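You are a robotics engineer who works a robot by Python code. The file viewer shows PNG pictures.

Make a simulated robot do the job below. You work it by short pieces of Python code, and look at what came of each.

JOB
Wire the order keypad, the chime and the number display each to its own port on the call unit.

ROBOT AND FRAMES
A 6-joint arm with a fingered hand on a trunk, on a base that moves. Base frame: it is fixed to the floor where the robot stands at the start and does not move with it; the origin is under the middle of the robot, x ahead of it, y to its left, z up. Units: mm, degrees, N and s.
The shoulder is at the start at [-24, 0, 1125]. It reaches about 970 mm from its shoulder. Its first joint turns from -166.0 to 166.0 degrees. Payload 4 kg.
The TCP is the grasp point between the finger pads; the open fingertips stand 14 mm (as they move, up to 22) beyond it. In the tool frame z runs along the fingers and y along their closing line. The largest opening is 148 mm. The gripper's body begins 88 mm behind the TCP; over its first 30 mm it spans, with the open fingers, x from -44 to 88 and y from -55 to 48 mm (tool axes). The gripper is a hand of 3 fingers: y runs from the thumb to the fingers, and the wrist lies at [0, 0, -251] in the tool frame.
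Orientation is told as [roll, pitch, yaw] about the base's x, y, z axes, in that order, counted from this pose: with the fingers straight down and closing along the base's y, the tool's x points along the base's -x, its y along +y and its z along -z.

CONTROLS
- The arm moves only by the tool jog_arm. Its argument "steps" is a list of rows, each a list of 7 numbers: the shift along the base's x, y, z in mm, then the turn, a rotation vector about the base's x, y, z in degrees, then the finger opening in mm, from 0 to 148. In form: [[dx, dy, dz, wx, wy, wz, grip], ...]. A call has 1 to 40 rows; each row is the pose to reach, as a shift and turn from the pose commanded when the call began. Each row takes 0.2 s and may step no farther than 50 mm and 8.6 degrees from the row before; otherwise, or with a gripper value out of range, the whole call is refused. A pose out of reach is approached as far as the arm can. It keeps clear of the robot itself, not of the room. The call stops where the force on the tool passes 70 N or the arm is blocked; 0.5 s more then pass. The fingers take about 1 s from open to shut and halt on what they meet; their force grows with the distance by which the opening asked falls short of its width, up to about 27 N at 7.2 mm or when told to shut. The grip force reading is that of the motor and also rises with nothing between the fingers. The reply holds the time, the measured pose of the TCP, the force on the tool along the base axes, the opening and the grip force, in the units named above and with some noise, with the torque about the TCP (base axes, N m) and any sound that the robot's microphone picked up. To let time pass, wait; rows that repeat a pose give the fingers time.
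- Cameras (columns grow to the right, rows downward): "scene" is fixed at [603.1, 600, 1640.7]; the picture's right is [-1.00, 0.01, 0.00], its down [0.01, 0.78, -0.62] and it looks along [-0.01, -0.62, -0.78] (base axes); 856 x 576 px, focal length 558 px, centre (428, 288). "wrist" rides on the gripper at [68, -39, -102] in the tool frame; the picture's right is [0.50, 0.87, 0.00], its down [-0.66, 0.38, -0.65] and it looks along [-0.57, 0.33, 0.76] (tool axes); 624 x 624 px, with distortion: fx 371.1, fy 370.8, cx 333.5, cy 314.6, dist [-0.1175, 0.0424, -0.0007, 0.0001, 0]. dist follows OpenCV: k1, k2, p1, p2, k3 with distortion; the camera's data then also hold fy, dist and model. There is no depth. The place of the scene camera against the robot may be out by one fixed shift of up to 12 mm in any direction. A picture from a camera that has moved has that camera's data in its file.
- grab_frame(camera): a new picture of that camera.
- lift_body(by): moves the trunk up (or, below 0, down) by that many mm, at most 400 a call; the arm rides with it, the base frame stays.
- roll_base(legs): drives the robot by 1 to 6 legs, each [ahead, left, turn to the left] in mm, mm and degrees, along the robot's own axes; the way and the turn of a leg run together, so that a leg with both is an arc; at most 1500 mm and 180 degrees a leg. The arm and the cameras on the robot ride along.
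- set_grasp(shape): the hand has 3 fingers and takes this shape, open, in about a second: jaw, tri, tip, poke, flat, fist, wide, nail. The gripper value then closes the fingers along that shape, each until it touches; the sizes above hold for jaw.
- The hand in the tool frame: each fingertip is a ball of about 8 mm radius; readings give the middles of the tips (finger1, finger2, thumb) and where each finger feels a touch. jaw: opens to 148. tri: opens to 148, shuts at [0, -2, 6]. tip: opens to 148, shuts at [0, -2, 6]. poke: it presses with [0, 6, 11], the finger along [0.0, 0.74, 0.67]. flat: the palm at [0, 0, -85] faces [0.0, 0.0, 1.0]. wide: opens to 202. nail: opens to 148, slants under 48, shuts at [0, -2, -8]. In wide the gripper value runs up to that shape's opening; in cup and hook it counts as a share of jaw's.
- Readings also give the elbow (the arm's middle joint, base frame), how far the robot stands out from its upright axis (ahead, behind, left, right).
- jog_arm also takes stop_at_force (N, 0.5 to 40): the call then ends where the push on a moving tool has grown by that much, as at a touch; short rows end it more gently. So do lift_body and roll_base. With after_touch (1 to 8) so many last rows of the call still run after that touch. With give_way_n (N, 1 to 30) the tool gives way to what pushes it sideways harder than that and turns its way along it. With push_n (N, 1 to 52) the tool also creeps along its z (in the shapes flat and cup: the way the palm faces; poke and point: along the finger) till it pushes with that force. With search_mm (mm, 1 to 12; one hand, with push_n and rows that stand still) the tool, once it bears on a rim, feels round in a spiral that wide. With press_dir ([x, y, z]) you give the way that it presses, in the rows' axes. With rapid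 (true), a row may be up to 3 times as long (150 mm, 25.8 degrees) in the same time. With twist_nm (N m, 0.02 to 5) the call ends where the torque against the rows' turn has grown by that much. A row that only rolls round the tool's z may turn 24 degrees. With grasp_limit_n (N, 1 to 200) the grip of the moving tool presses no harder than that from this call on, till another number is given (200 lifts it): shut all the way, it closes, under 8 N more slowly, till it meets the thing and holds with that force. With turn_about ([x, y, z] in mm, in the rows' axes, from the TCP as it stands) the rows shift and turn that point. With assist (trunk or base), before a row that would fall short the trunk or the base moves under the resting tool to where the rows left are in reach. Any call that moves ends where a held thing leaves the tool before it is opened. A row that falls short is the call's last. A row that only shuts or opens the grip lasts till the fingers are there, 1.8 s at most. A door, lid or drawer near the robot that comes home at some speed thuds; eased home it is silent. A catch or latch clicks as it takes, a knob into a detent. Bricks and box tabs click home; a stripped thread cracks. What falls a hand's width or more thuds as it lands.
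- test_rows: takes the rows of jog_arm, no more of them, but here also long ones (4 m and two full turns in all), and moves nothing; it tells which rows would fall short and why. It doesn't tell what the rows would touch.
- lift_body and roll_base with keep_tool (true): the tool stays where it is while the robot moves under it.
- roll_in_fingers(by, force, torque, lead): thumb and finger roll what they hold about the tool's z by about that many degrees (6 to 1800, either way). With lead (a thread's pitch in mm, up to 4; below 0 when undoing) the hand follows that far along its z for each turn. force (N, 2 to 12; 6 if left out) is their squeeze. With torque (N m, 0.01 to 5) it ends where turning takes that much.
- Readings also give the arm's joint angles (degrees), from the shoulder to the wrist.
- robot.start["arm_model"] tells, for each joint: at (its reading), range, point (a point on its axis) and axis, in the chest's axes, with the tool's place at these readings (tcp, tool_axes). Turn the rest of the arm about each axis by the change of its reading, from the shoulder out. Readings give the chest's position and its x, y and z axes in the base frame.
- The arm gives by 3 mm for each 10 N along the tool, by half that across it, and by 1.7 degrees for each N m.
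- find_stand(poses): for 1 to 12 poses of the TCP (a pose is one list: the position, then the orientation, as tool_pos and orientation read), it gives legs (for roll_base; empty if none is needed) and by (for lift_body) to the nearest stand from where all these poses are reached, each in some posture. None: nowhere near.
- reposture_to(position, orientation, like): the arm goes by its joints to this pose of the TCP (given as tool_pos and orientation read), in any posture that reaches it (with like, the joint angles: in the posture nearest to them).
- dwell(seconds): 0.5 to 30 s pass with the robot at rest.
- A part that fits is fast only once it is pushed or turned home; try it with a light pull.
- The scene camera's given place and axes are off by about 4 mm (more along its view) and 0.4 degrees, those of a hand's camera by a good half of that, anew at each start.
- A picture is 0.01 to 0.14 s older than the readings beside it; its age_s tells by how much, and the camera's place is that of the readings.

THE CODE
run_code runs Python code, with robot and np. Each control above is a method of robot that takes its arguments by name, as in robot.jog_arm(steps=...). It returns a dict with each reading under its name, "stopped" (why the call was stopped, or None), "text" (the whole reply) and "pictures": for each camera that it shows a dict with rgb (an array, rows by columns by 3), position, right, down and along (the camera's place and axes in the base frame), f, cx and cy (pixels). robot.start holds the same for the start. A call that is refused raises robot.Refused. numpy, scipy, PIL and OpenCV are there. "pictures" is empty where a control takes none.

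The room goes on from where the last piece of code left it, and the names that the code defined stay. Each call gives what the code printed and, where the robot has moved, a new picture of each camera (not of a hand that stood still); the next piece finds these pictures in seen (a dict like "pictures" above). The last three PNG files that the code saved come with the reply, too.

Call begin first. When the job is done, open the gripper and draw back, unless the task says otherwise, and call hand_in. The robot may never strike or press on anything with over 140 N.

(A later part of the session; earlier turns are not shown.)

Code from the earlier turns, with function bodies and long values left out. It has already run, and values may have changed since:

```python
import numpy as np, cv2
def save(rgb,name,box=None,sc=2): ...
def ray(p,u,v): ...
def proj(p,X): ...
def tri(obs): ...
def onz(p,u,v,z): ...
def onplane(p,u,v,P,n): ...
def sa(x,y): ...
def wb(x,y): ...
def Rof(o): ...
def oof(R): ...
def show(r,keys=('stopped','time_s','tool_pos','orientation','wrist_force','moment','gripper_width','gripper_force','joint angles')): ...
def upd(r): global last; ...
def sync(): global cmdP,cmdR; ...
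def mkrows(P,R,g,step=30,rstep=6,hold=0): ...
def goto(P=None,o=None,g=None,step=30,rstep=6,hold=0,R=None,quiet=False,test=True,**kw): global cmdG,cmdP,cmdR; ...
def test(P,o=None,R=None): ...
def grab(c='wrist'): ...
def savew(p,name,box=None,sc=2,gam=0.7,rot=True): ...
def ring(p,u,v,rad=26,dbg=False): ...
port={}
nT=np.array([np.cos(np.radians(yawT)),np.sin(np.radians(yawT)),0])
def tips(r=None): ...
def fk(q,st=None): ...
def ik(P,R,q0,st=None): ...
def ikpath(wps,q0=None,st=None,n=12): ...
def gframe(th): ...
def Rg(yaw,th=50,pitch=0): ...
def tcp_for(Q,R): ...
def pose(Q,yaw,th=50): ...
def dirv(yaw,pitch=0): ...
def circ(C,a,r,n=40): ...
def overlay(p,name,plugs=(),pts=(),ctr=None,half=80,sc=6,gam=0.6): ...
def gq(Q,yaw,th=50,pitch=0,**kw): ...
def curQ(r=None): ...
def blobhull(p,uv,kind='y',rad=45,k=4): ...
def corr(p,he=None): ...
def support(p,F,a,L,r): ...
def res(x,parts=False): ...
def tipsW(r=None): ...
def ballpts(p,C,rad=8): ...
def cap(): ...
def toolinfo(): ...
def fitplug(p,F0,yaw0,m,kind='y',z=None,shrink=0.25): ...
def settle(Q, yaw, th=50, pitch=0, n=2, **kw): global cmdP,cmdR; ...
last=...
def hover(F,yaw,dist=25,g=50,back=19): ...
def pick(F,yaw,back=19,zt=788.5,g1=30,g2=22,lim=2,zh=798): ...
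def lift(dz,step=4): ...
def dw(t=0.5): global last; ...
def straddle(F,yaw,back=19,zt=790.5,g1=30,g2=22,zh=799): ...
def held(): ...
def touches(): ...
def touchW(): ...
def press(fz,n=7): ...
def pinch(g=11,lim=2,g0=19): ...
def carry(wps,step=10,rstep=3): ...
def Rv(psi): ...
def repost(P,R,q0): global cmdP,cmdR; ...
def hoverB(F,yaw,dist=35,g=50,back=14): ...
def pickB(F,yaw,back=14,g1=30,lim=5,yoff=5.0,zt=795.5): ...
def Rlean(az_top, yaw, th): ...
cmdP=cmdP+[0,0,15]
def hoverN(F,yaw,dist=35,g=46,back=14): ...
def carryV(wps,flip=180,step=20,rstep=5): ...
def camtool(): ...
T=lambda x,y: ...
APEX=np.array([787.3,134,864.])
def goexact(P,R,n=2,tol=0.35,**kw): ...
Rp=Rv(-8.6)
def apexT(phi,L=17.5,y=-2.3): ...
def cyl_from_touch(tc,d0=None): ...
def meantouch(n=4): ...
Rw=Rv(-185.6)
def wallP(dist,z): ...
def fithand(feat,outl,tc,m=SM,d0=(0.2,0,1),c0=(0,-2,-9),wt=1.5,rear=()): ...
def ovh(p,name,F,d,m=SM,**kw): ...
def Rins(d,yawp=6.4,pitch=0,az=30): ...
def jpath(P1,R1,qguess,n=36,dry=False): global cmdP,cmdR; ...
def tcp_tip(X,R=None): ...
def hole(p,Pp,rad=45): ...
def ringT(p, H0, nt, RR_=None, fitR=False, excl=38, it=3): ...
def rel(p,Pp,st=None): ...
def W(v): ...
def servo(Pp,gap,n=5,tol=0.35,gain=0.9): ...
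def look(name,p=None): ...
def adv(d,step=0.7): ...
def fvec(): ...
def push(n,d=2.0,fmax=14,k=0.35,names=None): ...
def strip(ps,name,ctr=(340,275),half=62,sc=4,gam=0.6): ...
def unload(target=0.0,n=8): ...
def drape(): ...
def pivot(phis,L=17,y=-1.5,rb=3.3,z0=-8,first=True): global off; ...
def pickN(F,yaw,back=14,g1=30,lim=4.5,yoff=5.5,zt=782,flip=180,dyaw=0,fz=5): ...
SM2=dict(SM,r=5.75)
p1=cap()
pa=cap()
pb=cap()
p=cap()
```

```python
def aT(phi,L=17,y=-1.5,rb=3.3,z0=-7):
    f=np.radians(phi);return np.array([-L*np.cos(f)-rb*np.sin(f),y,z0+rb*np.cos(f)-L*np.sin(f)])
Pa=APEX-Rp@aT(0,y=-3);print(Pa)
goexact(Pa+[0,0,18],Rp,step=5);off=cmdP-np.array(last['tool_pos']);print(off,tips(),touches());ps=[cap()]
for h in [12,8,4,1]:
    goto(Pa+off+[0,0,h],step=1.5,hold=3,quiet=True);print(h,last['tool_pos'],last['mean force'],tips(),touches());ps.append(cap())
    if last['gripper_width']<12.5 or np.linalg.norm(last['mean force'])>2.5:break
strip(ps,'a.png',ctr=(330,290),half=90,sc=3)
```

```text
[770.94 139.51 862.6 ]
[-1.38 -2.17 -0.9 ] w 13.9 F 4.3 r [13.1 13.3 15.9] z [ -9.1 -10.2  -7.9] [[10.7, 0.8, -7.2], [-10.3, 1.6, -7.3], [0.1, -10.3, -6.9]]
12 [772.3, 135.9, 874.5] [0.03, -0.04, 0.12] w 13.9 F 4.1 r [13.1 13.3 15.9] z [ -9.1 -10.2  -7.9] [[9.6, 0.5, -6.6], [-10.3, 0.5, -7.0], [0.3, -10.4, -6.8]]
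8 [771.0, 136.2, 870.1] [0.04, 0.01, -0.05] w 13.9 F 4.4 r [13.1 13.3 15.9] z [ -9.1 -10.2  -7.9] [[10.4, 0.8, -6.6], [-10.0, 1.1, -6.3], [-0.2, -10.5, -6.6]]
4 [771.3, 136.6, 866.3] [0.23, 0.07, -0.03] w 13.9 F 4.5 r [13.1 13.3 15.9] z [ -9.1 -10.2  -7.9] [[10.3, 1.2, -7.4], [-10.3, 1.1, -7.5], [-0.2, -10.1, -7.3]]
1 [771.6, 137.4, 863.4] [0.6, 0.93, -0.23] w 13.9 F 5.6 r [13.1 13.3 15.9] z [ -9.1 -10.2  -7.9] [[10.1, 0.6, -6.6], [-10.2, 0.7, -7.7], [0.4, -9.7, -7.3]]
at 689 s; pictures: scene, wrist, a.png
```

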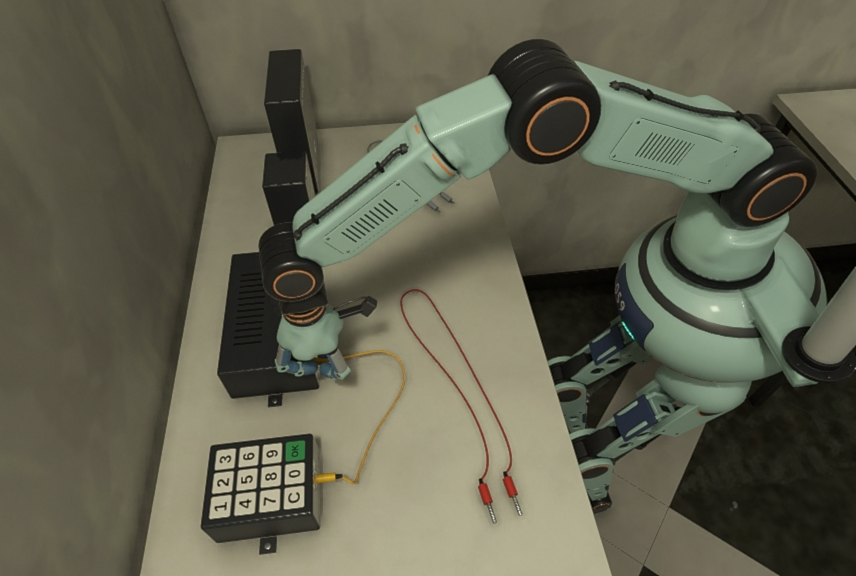

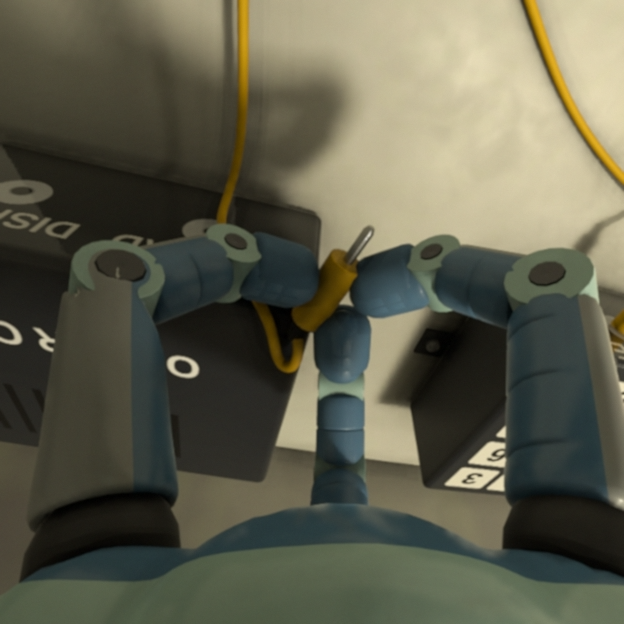

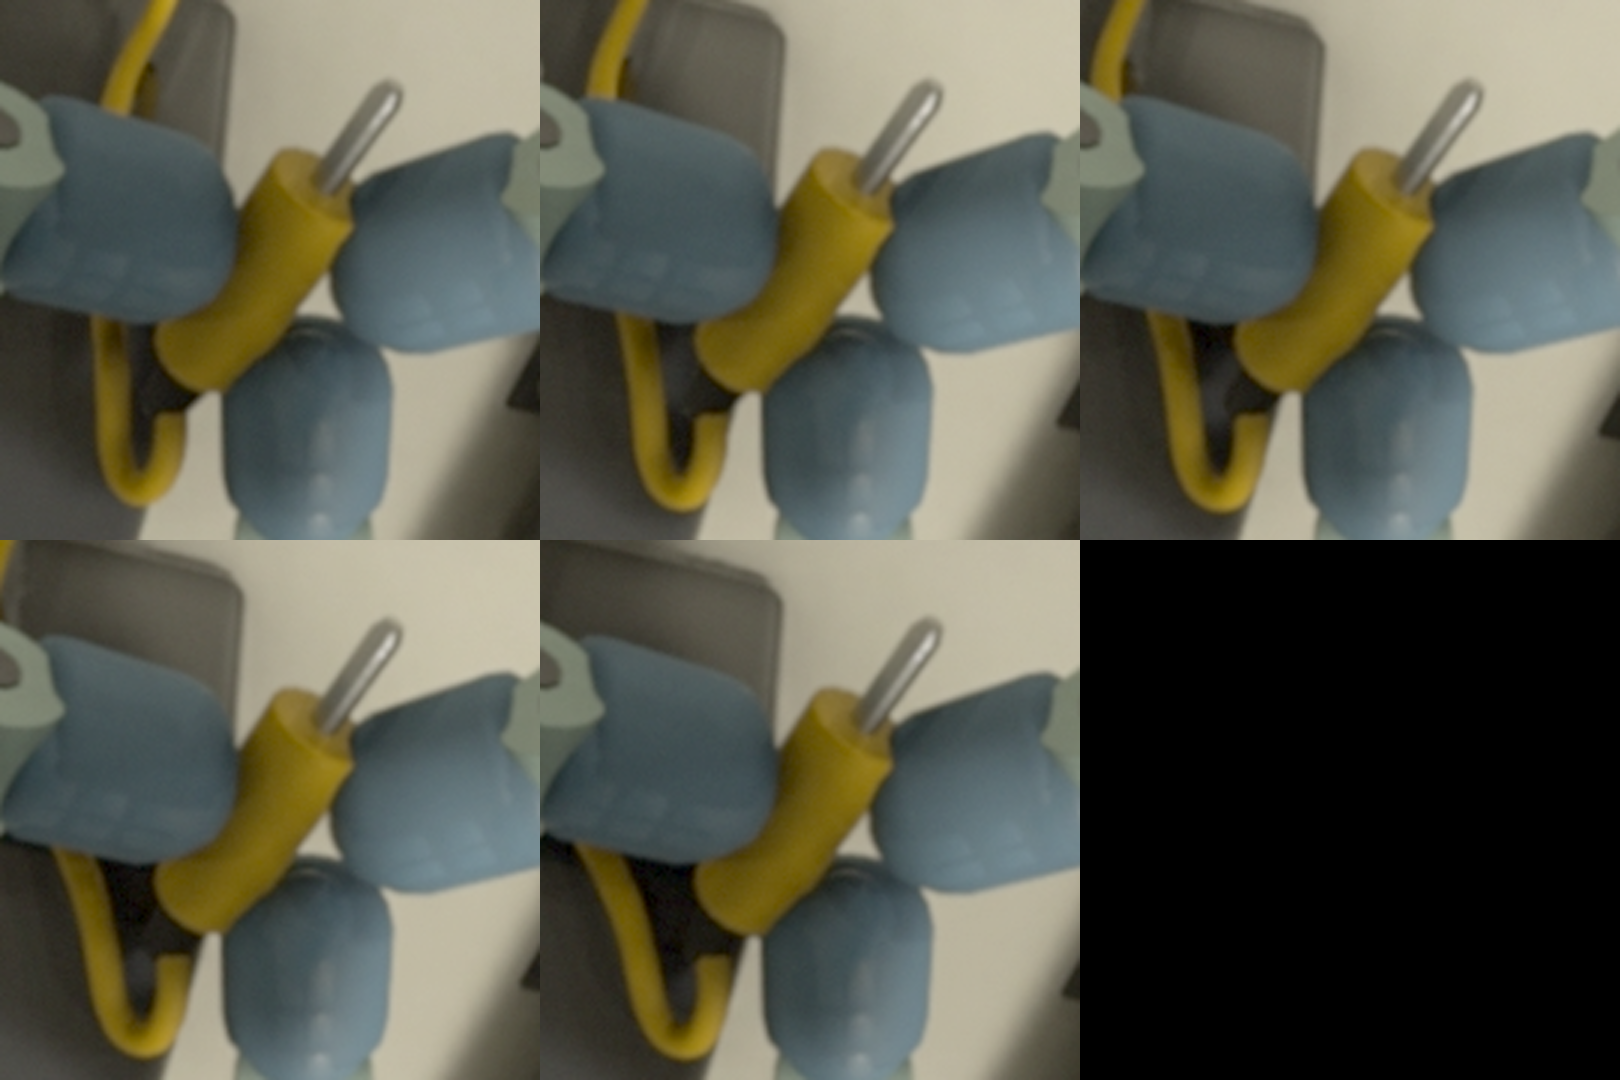

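```python
off=cmdP-np.array(last['tool_pos']);print(off)
ps=pivot([5,12,20,30,40,45],y=-2.2,z0=-7,first=False)
strip(ps,'a.png',ctr=(335,285),half=90,sc=3)
```

```text
[-2.04 -0.07 -0.7 ]
5 [770.5, 138.4, 860.1] [-0.09, 0.39, 1.0] w 14.0 F 5.0 r [13.1 11.8 15.9] z [ -9.1 -10.9  -7.9] [[9.6, 0.9, -6.6], [-10.0, 1.0, -7.5], [0.1, -9.9, -7.3]] None
12 [769.1, 137.3, 860.4] [-0.47, 0.48, 1.22] w 14.0 F 4.8 r [13.1 10.9 15.9] z [-9.1 -9.4 -7.9] [[7.8, 0.6, -3.8], [-9.7, 0.5, -7.8], [-0.3, -10.0, -6.7]] None
20 [770.0, 138.6, 857.1] [-0.41, 0.26, 1.21] w 11.6 F 4.0 r [11.5 11.1 15.9] z [-9.3 -9.8 -7.9] [[5.7, 0.5, -2.1], [-8.5, -0.3, -9.5], [2.1, -10.6, -6.0]] None
30 [769.8, 139.2, 854.5] [-0.77, 0.11, 0.87] w 11.4 F 4.5 r [10.5 10.5 15.9] z [ -9.1 -10.   -7.9] [[6.0, 0.9, -1.9], [-7.3, -0.2, -10.2], [0.5, -11.2, -6.3]] None
40 [770.9, 138.3, 852.2] [-1.34, 0.04, 0.4] w 11.3 F 4.1 r [10.5 10.5 15.9] z [ -9.1 -10.   -7.9] [[5.4, 1.1, -1.8], [-7.0, -0.5, -10.4], [-0.1, -10.8, -7.1]] None
45 [772.5, 137.4, 849.7] [-0.53, -0.54, 0.53] w 11.3 F 4.8 r [10.5 10.5 15.9] z [ -9.1 -10.   -7.9] [[5.5, 0.5, -1.8], [-5.8, -0.1, -11.4], [0.1, -10.9, -7.1]] None
at 697 s; pictures: scene, wrist, a.png
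```

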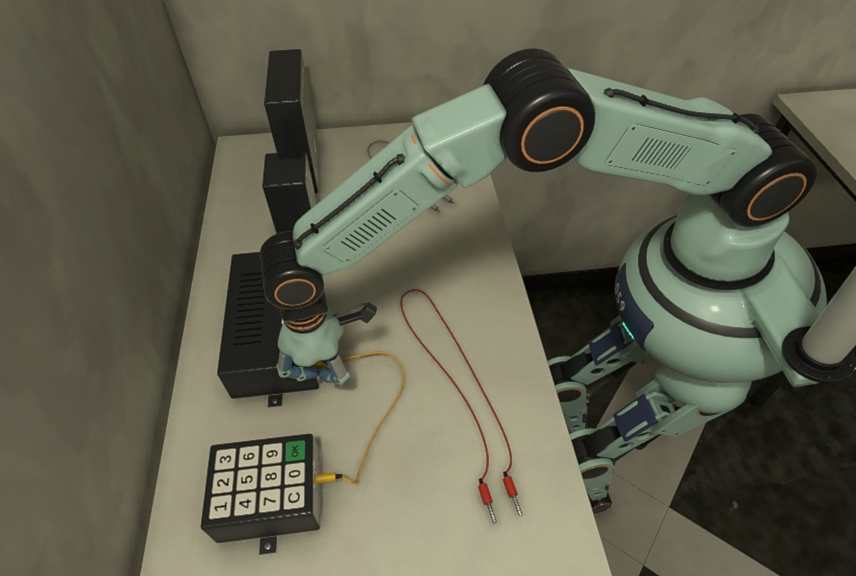

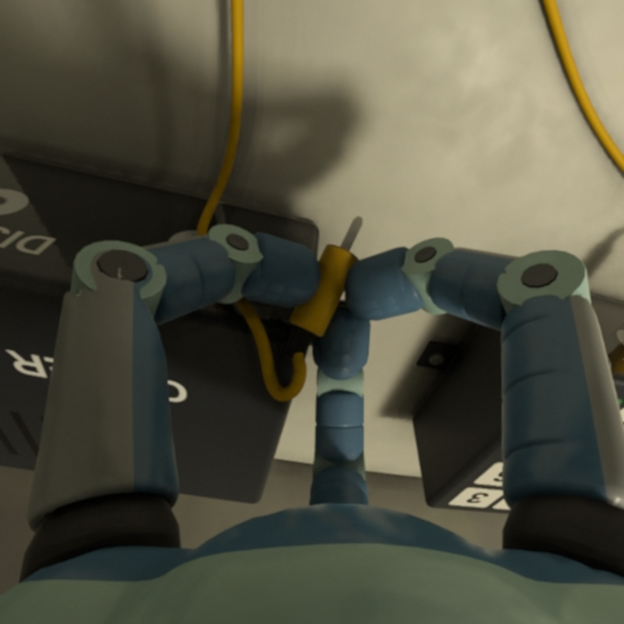

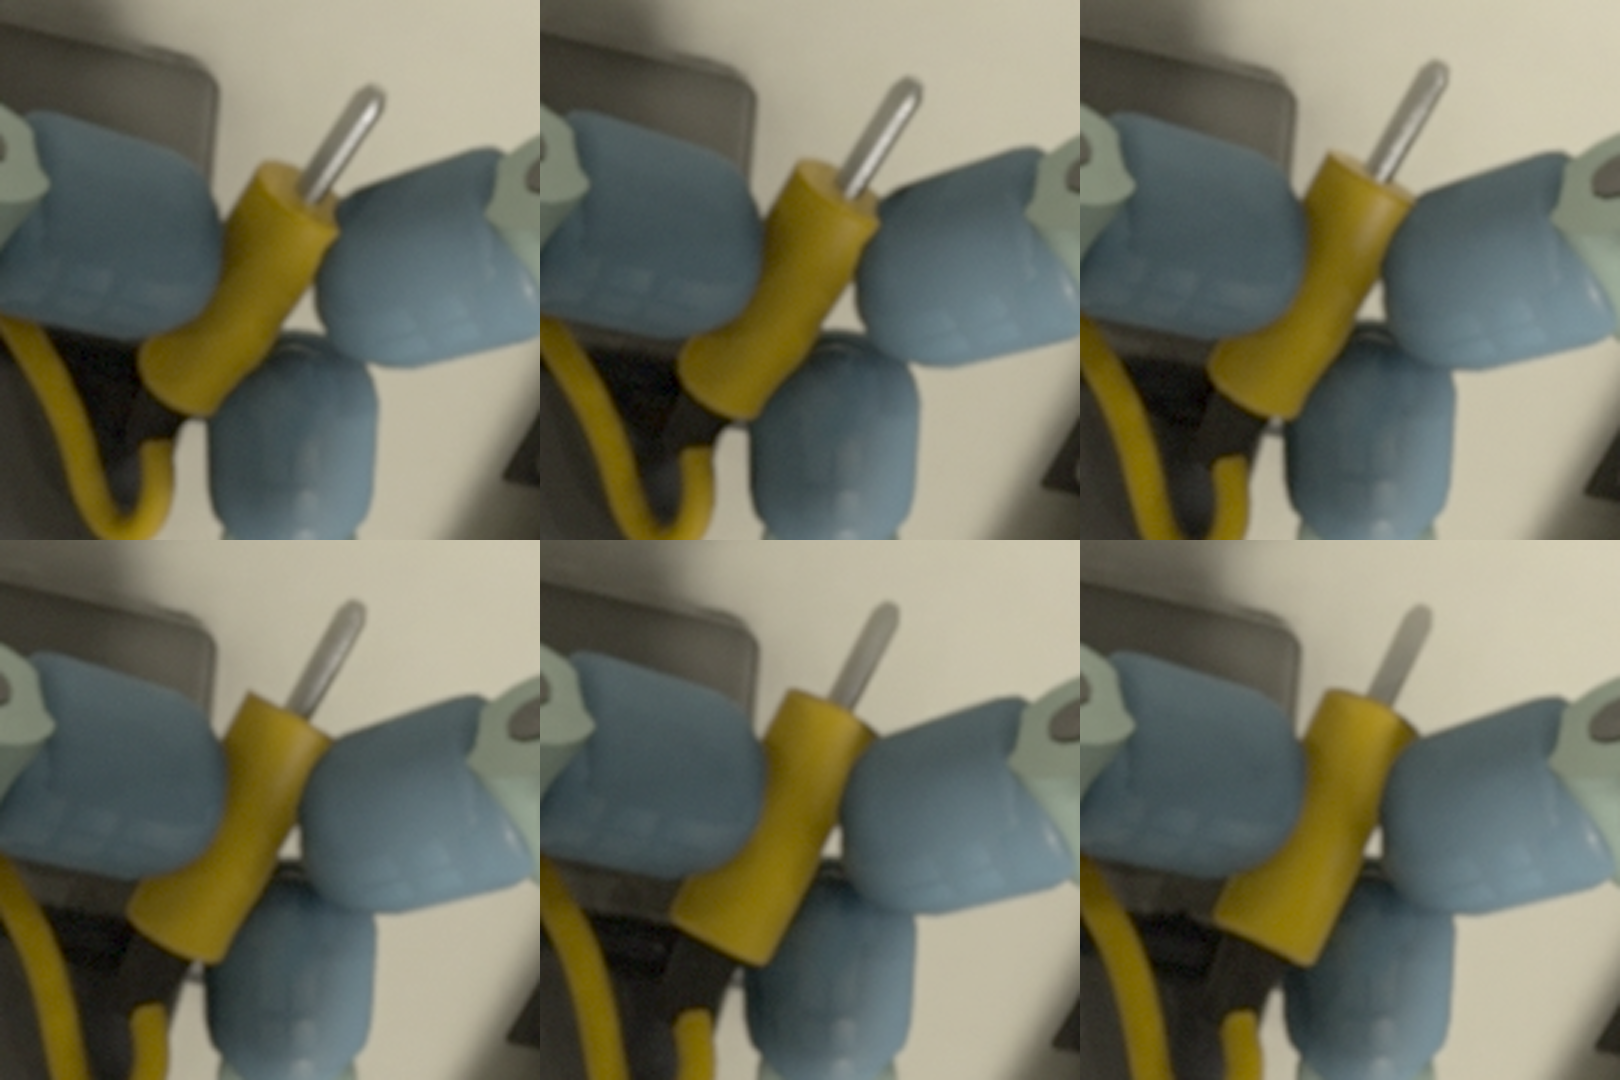

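```python
goto(cmdP+Rp@np.array([2,0.5,-2]),step=1,hold=3,quiet=True);print(last['mean force'],tips(),touches())
pa=cap();tc=meantouch(4);print(tc,tips());p=cap()
Tf=overlay(p,'a.png',ctr=(335,285),half=90,sc=6)
```

```text
[-0.39, 0.14, -0.02] w 11.3 F 4.9 r [11.1 10.5 15.9] z [ -9.5 -10.   -7.9] [[6.4, 1.6, -2.4], [-6.5, 0.2, -11.1], [0.8, -10.8, -7.2]]
[[  6.08   0.9   -2.12]
 [ -6.62   0.88 -11.18]
 [  1.23 -11.07  -7.1 ]] w 11.7 F 4.9 r [11.1 10.8 15.6] z [-10.  -10.2  -8. ]
at 700 s; pictures: scene, wrist, a.png
```

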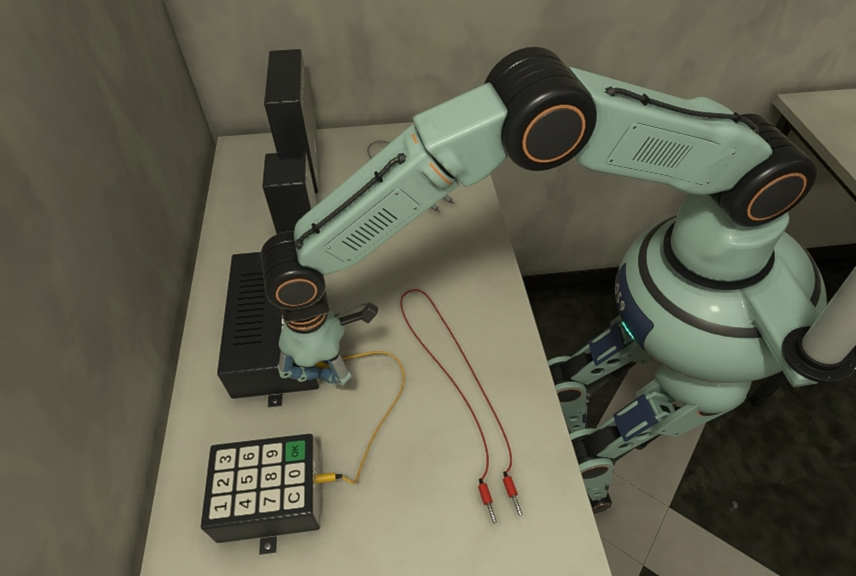

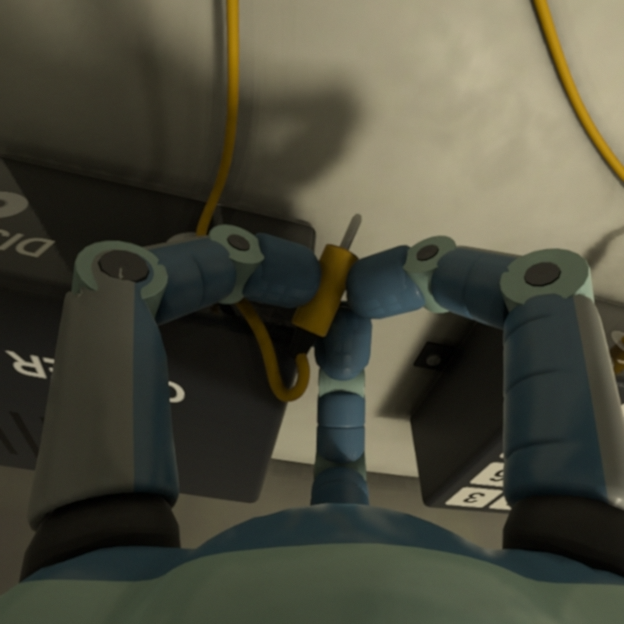

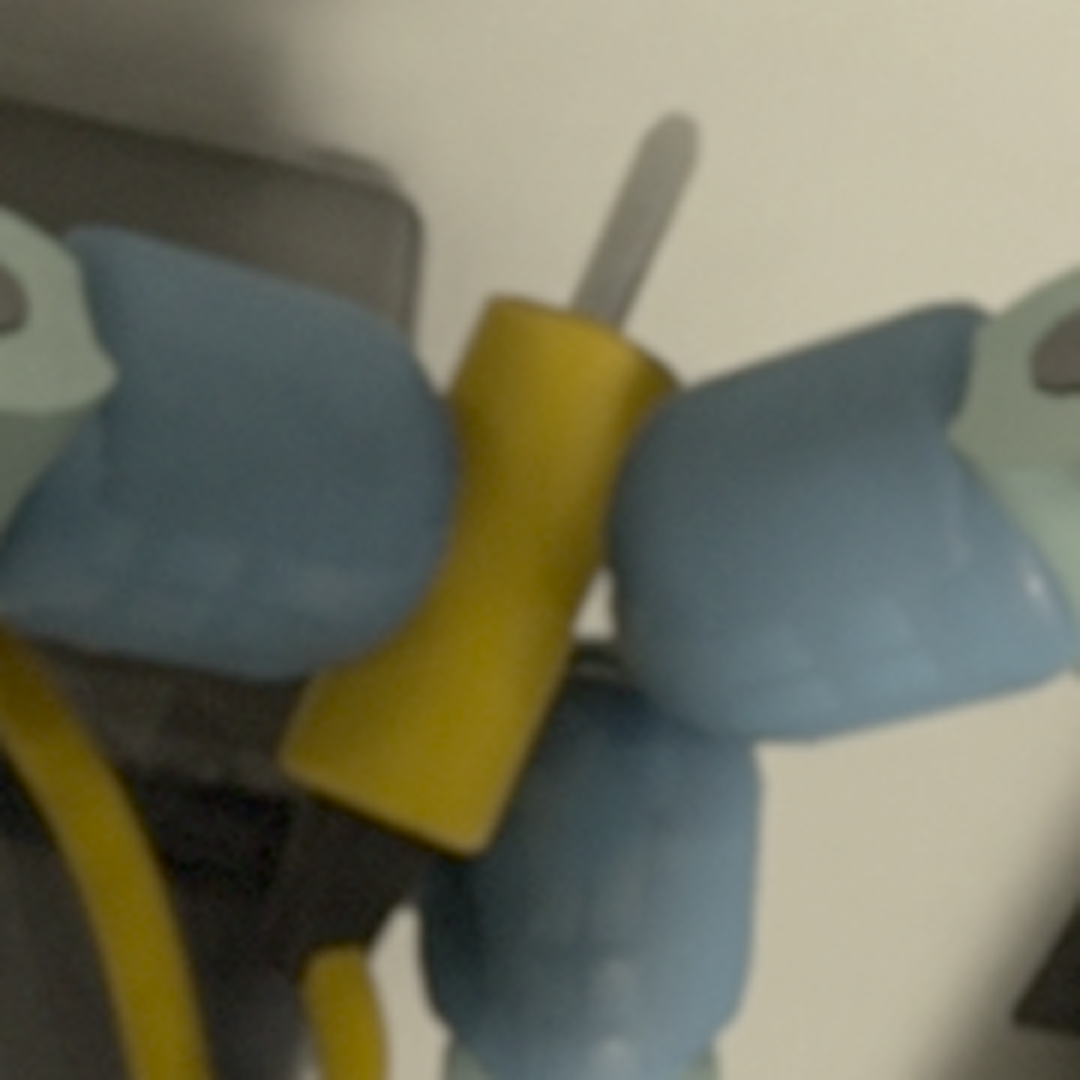

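```python
Fh,dh=fithand([(-12.25,Tf(668,143),1),(27.5,Tf(383,812),0.7)],[Tf(488,298),Tf(680,385),Tf(282,760),Tf(488,850),Tf(600,325)],tc,m=SM2,d0=(0.8,0,0.6))
ovh(p,'b.png',Fh,dh,m=SM2,ctr=(335,285),half=90,sc=6)
goto(cmdP+Rp@np.array([7,4,-5]),step=3,hold=2,quiet=True);print(tips(),touches())
goto([755,140,890],step=12,hold=1,quiet=True);print(tips(),touches())
for psi in [-70,-130,-185.6]:
    r=goto([750,120,890],R=Rv(psi),rstep=6,hold=1,quiet=True);print(r['tool_pos'],r['joint angles'],tips(),r['stopped'])
    if r['stopped']:break
print(touches())
```

```text
F [12.02 -4.49  1.34] tip [22.64 -4.41 10.46] d [0.76 0.01 0.65] tilt 49.4 az 0 res [-0.06 -0.15 -0.25  0.27 -0.15  0.08  0.56  0.66 -0.03 -0.27  0.52  1.18]
stations [6.7, 22.3, 13.7]
w 11.7 F 4.6 r [11.1 10.8 15.6] z [-10.  -10.2  -8. ] [[5.3, 1.4, -2.5], [-6.5, 1.1, -11.4], [0.6, -11.7, -7.5]]
w 11.8 F 4.5 r [11.1 10.8 15.6] z [-10.  -10.2  -8. ] [[6.0, 1.0, -2.4], [-7.1, 0.6, -11.1], [1.2, -11.4, -5.9]]
[752.4, 120.6, 890.9] [-6.5, 45.4, 0.0, 74.3, -1.2, 53.0, -6.4] w 11.8 F 4.7 r [11.1 10.8 15.6] z [-10.  -10.2  -8. ] None
[752.5, 120.2, 891.2] [-6.4, 45.5, 0.0, 74.1, -0.9, 53.2, 53.1] w 12.1 F 4.1 r [10.9 10.8 15.6] z [ -9.1 -10.2  -8. ] None
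[752.7, 120.1, 891.0] [-6.3, 45.2, 0.0, 74.6, -0.8, 52.5, 108.6] w 11.6 F 3.9 r [10.8 11.2 15.6] z [-9.8 -9.9 -8. ] None
[[5.9, 0.9, -2.9], [-7.1, 0.9, -12.3], [0.2, -10.9, -7.7]]
at 710 s; pictures: scene, wrist, b.png
```

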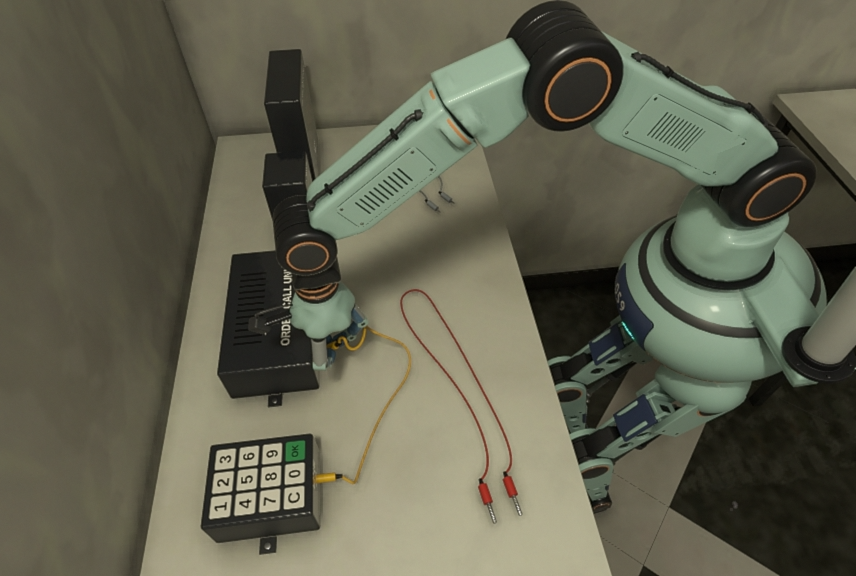

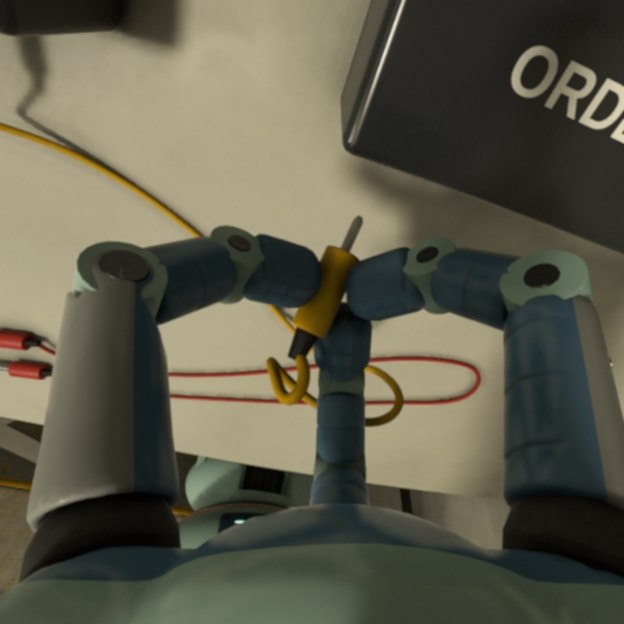

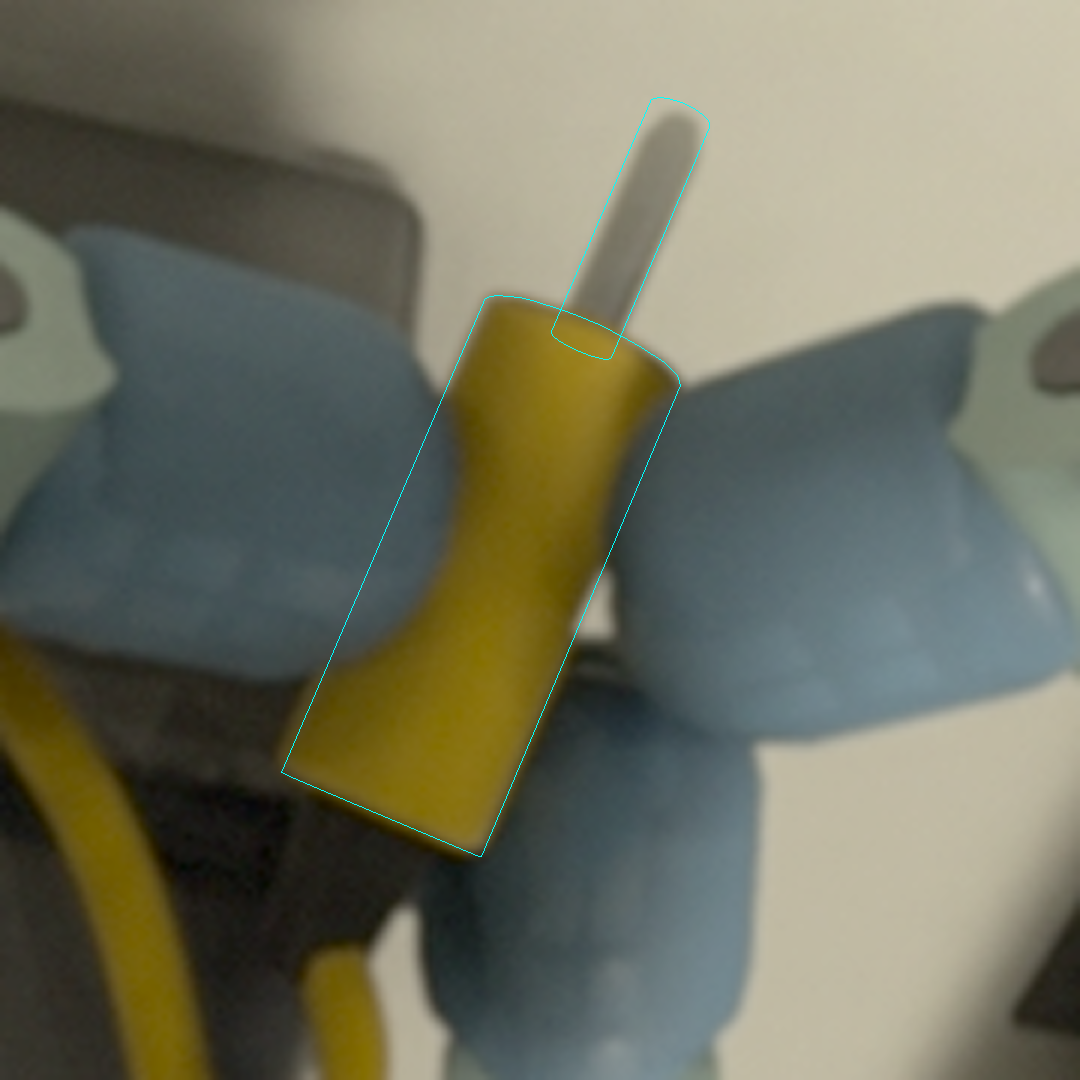

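```python
goexact(wallP(27,871),Rw,step=8);off=cmdP-np.array(last['tool_pos']);print(off,last['mean force']);ps=[cap()]
for d_,z_ in [(20,872),(16,873),(13,874),(11,874.5)]:
    goto(wallP(d_,z_)+off,step=1.2,hold=3,quiet=True);print(d_,last['tool_pos'],last['mean force'],tips(),touches(),last['stopped']);ps.append(cap())
    if np.linalg.norm(last['mean force'])>6 or last['stopped']:break
goto(cmdP-nT*25,step=5,hold=3,quiet=True);print(tips(),touches());ps.append(cap())
strip(ps,'a.png',ctr=(338,290),half=90,sc=3)
```

```text
[-1.44  0.32 -1.2 ] [0.1, -0.3, -0.18]
20 [769.2, 102.3, 871.6] [-0.87, -0.29, 0.22] w 11.6 F 5.1 r [10.8 10.3 15.6] z [-9.8 -9.8 -8. ] [[5.2, 0.9, -2.3], [-6.1, 0.2, -11.8], [1.8, -11.3, -6.0]] None
16 [772.8, 102.7, 872.4] [-0.57, 0.26, -0.19] w 11.6 F 4.2 r [11.9 10.1 15.6] z [-10.  -11.2  -8. ] [[5.3, 2.3, -2.0], [-5.0, -0.4, -12.0], [2.8, -9.6, -5.2]] None
13 [776.0, 103.6, 873.3] [0.09, -0.32, -0.11] w 11.6 F 4.7 r [10.8 10.1 15.6] z [ -9.9 -11.2  -8. ] [[5.8, 1.7, -3.1], [-4.2, 0.6, -11.3], [3.2, -9.8, -3.4]] None
11 [777.9, 104.1, 873.8] [-0.1, -0.3, -0.22] w 11.6 F 4.3 r [10.8 10.1 15.6] z [ -9.9 -11.2  -8. ] [[6.8, 0.6, -3.9], [-4.4, 0.9, -12.2], [2.4, -10.0, -3.8]] None
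w 11.6 F 4.8 r [10.8 10.1 15.6] z [ -9.9 -11.2  -8. ] [[7.7, 0.3, -2.8], [-3.2, 1.2, -11.5], [2.2, -10.3, -4.3]]
at 721 s; pictures: scene, wrist, a.png
```

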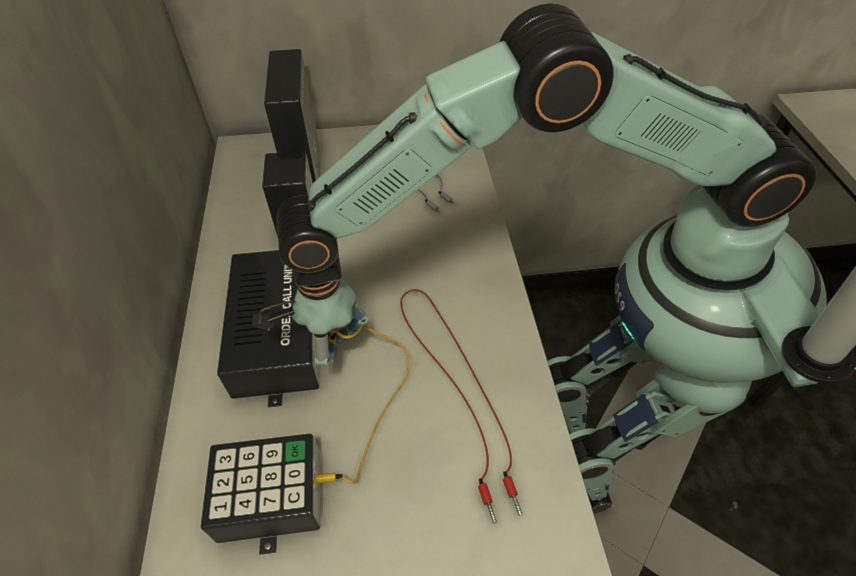

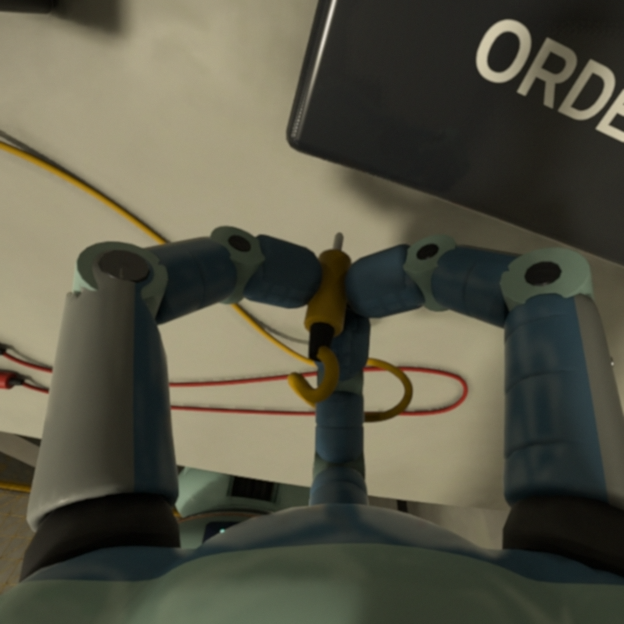

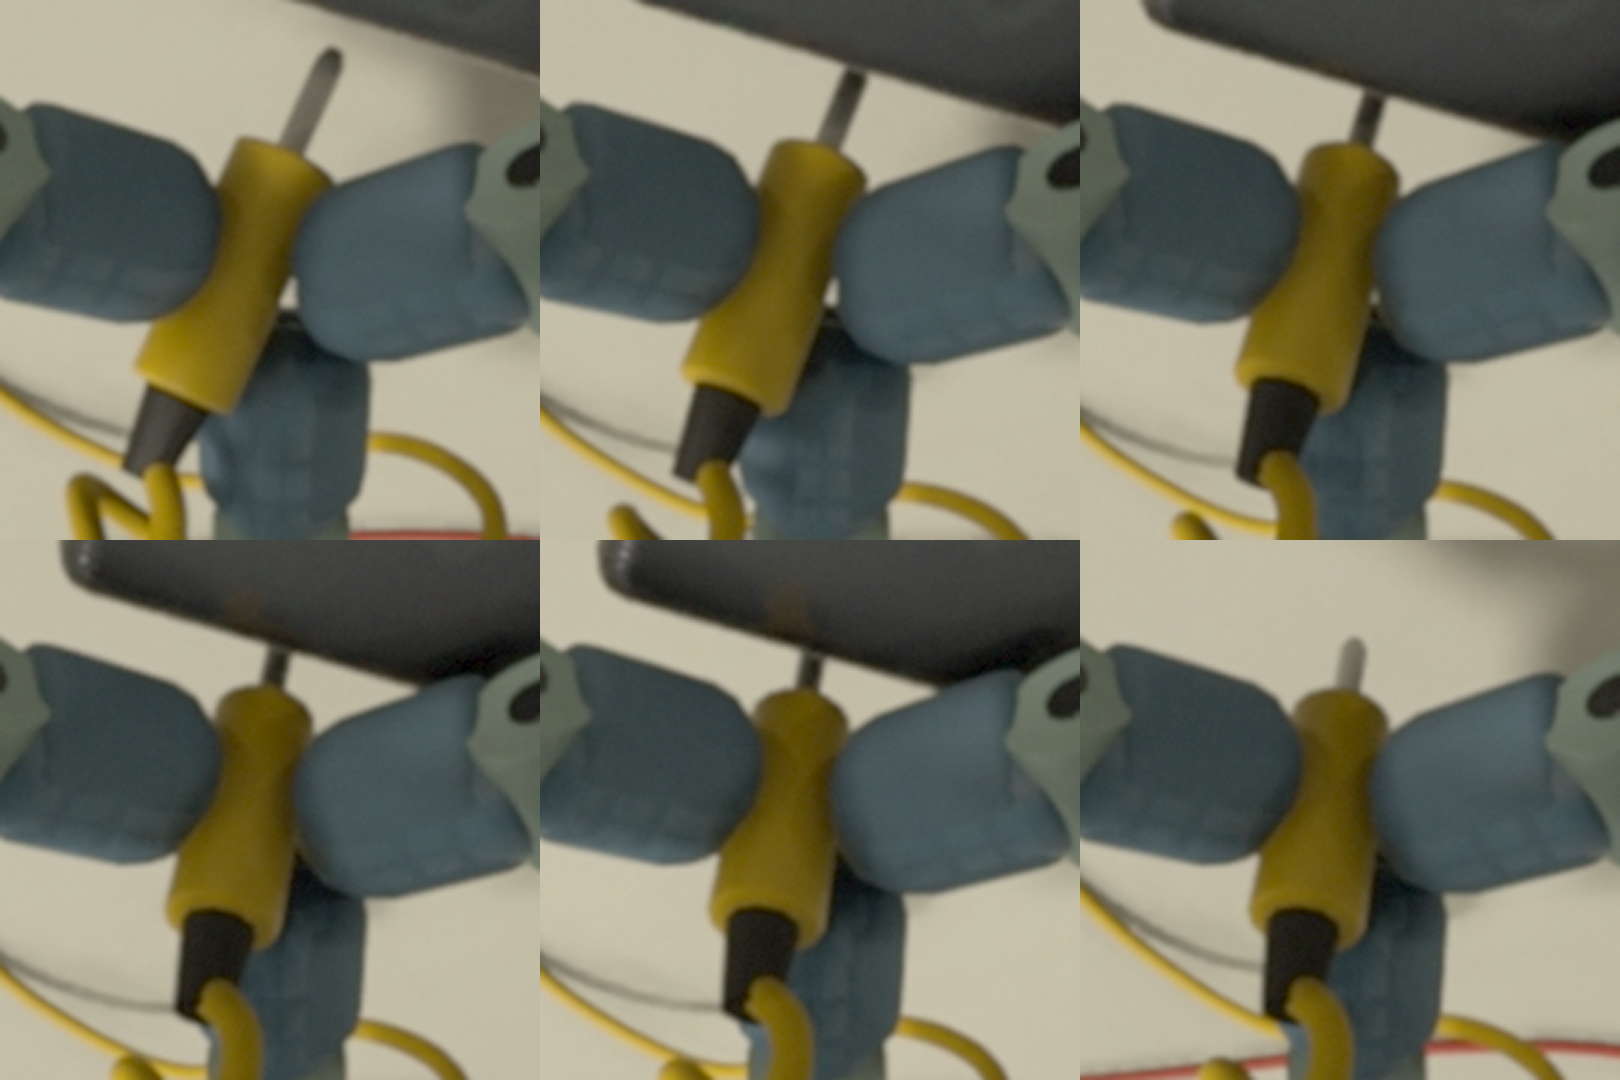

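```python
goto(hold=5,quiet=True,grasp_limit_n=6);dw(1);print(tips(),touches())
tc=meantouch(4);print(tc,tips());p=cap()
Tf=overlay(p,'a.png',ctr=(335,295),half=90,sc=6)
```

```text
w 9.0 F 6.4 r [11.2  9.8 14.7] z [-8.6 -9.9 -8. ] [[6.1, 1.8, -2.2], [-2.7, 0.6, -11.5], [2.1, -9.8, -3.9]]
[[  5.98   1.42  -2.83]
 [ -2.98   1.27 -10.82]
 [  1.57  -9.35  -4.7 ]] w 9.0 F 5.7 r [11.2  9.8 14.7] z [-8.6 -9.9 -8. ]
at 728 s; pictures: scene, wrist, a.png
```

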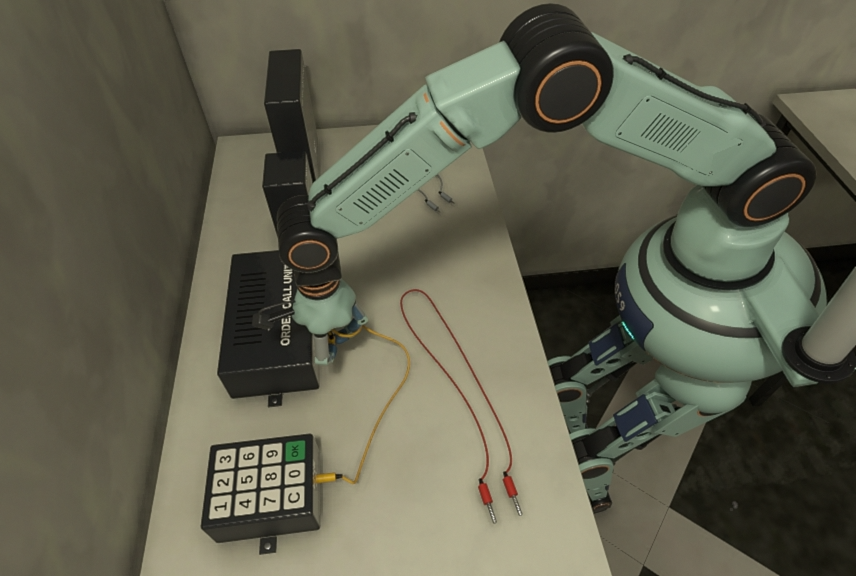

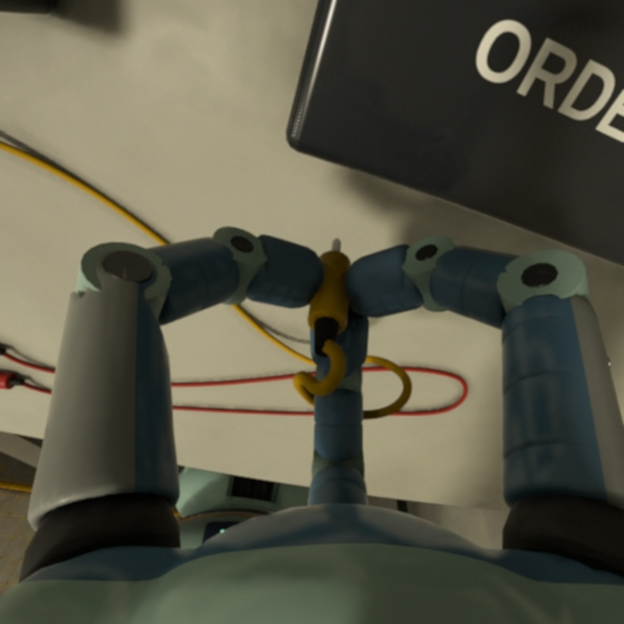

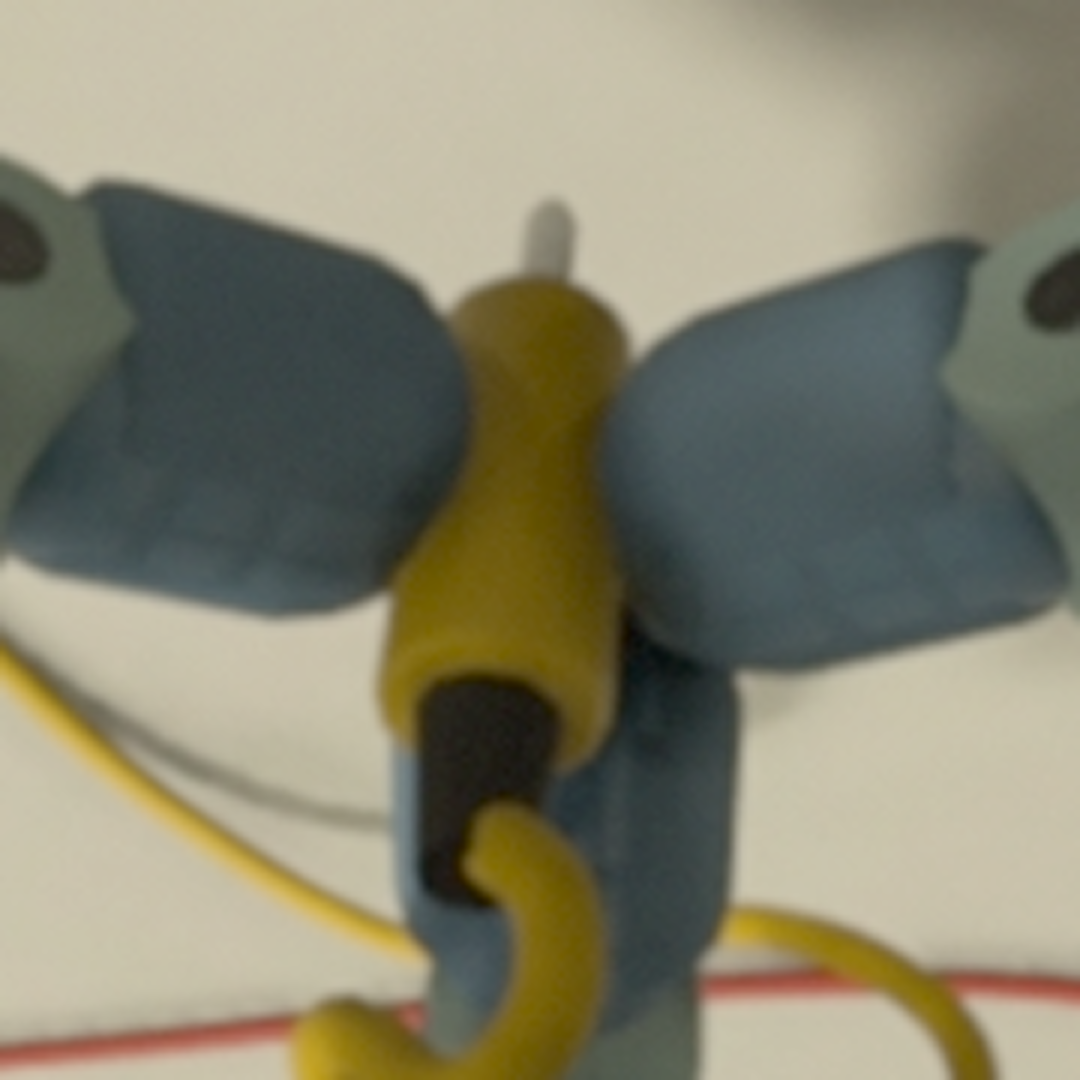

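```python
feat=[(-12.25,Tf(551,226),1),(36.5,Tf(472,865),0.5),(27.5,Tf(492,712),0.5)];outl=[Tf(452,325),Tf(628,345),Tf(540,277),Tf(378,680),Tf(617,700),Tf(585,762),Tf(395,730),Tf(485,288),Tf(595,297)]
Fh,dh=fithand(feat,outl,tc,m=SM2,wt=1.0)
fithand(feat,outl,tc,m=SM2,wt=0.01)
ovh(p,'b.png',Fh,dh,m=SM2,ctr=(335,295),half=90,sc=6)
tipT=Fh+14*dh;Ri=Rins(dh);print(oof(Ri),Ri.round(2))
```

```text
F [ 3.74 -2.49  6.82] tip [ 5.72 -2.48 20.68] d [0.14 0.   0.99] tilt 8.1 az 0 res [ 0.09  0.51  0.54 -0.68  0.26  0.07 -1.26 -0.96  0.14  0.82  0.86 -0.16 -0.98 -0.2  -0.25 -0.44 -0.14  1.12]
stations [9.2, 18.4, 11.7]
F [ 3.16 -2.14  7.88] tip [ 5.31 -2.21 21.71] d [ 0.15 -0.01  0.99] tilt 8.9 az -2 res [ 0.18  0.32  0.54 -0.67  0.27  0.12 -1.06 -0.84  0.4   1.11  0.96  0.03 -0.76  0.02 -0.07 -0.   -0.01  0.02]
stations [10.2, 19.4, 12.6]
[ 76.33  58.77 -99.43] [[ 0.08  0.1   0.99]
 [ 0.51 -0.86  0.04]
 [ 0.86  0.5  -0.12]]
at 728 s; pictures: b.png
```

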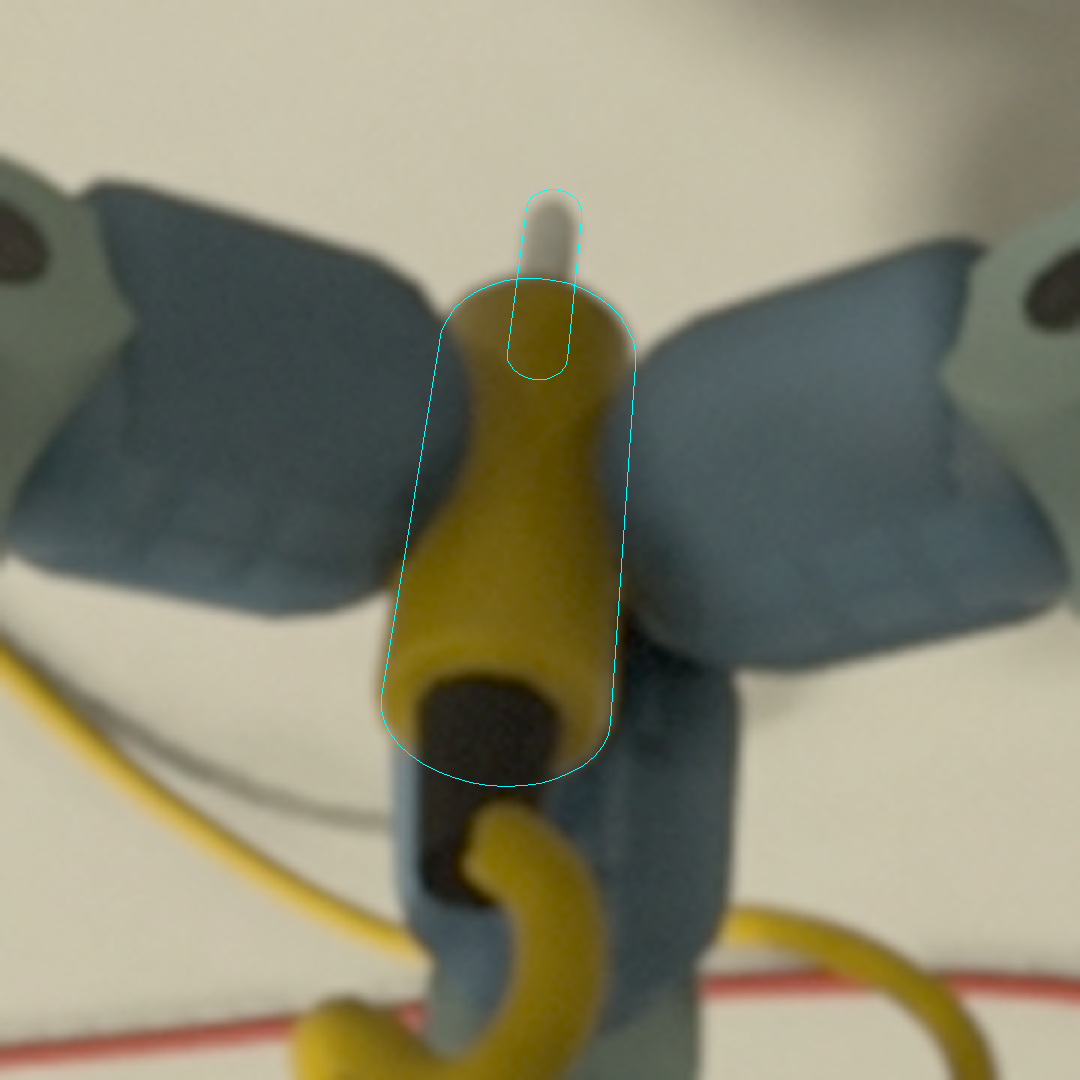

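```python
Pp=port['uK']
goto([690,120,885],step=15,hold=1,quiet=True);print(tips(),last['joint angles'])
P1=tcp_tip(Pp-nT*70,Ri)+[0,0,40];print(P1)
print(ik(tcp_tip(Pp-nT*25,Ri),Ri,[-10,53,0,130,18,-87,60]),ik(tcp_tip(Pp+nT*14,Ri),Ri,[-10,53,0,130,18,-87,60]))
r=jpath(P1,Ri,[-10,53,0,130,18,-87,60],n=30)
print(tips(),touches())
if r and not r['stopped']:
    r=goto(tcp_tip(Pp-nT*25,Ri),R=Ri,step=5,hold=3,quiet=True,stop_at_force=4);print(r['stopped'],last['tool_pos'],last['orientation'],last['joint angles'],last.get('mean force'),tips(),touches())
    p=cap();print(rel(p,Pp));look('a.png',p);ovh(p,'b.png',Fh,dh,m=SM2,ctr=(335,295),half=90,sc=6)
```

```text
w 9.0 F 6.0 r [11.2  9.8 14.7] z [-8.6 -9.9 -8. ] [-7.6, 38.1, 0.0, 90.4, -1.1, 44.1, 110.1]
[701.73  70.92 864.52]
(array([ -6.,  65.,   0., 115.,  10., -91.,  60.]), 0.0) (array([ -6.,  65.,   0., 109.,  10., -84.,  59.]), 0.0)
jpath [ -8.  38.   0.  91.  -2.  43. 111.] -> [ -7.  59.   0. 127.  11. -96.  61.]
max step 4.1
every row is in reach
{'stopped': None, 'time_s': 739.0, 'tool_pos': [704.5, 71.1, 866.2], 'orientation': [75.9, 58.8, -99.9], 'wrist_force': [-0.1, 0.8, 0.2], 'moment': [0.03, 0.01, 0.01], 'gripper_width': 9.1, 'gripper_force': 5.8, 'joint angles': [-7.0, 58.5, 0.0, 127.0, 10.9, -95.8, 61.1]}
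w 9.1 F 5.8 r [11.2  9.8 14.7] z [-8.6 -9.9 -8. ] [[5.7, 2.0, -5.4], [-3.2, 1.8, -9.8], [0.8, -10.0, -7.4]]
None [747.1, 77.2, 827.1] [75.9, 58.8, -99.9] [-6.3, 64.4, 0.0, 115.5, 10.3, -90.3, 60.1] [0.28, -0.35, -0.21] w 9.1 F 6.3 r [11.2  9.8 14.7] z [-8.6 -9.9 -8. ] [[5.4, 1.0, -6.4], [-2.2, 0.9, -10.2], [0.8, -9.1, -8.1]]
(array([ 7.36, -2.57, 44.72]), array([24.03, -0.84, -1.67]), 73, np.float64(0.038361405715686914))
at 742 s; pictures: scene, wrist, a.png, b.png
```

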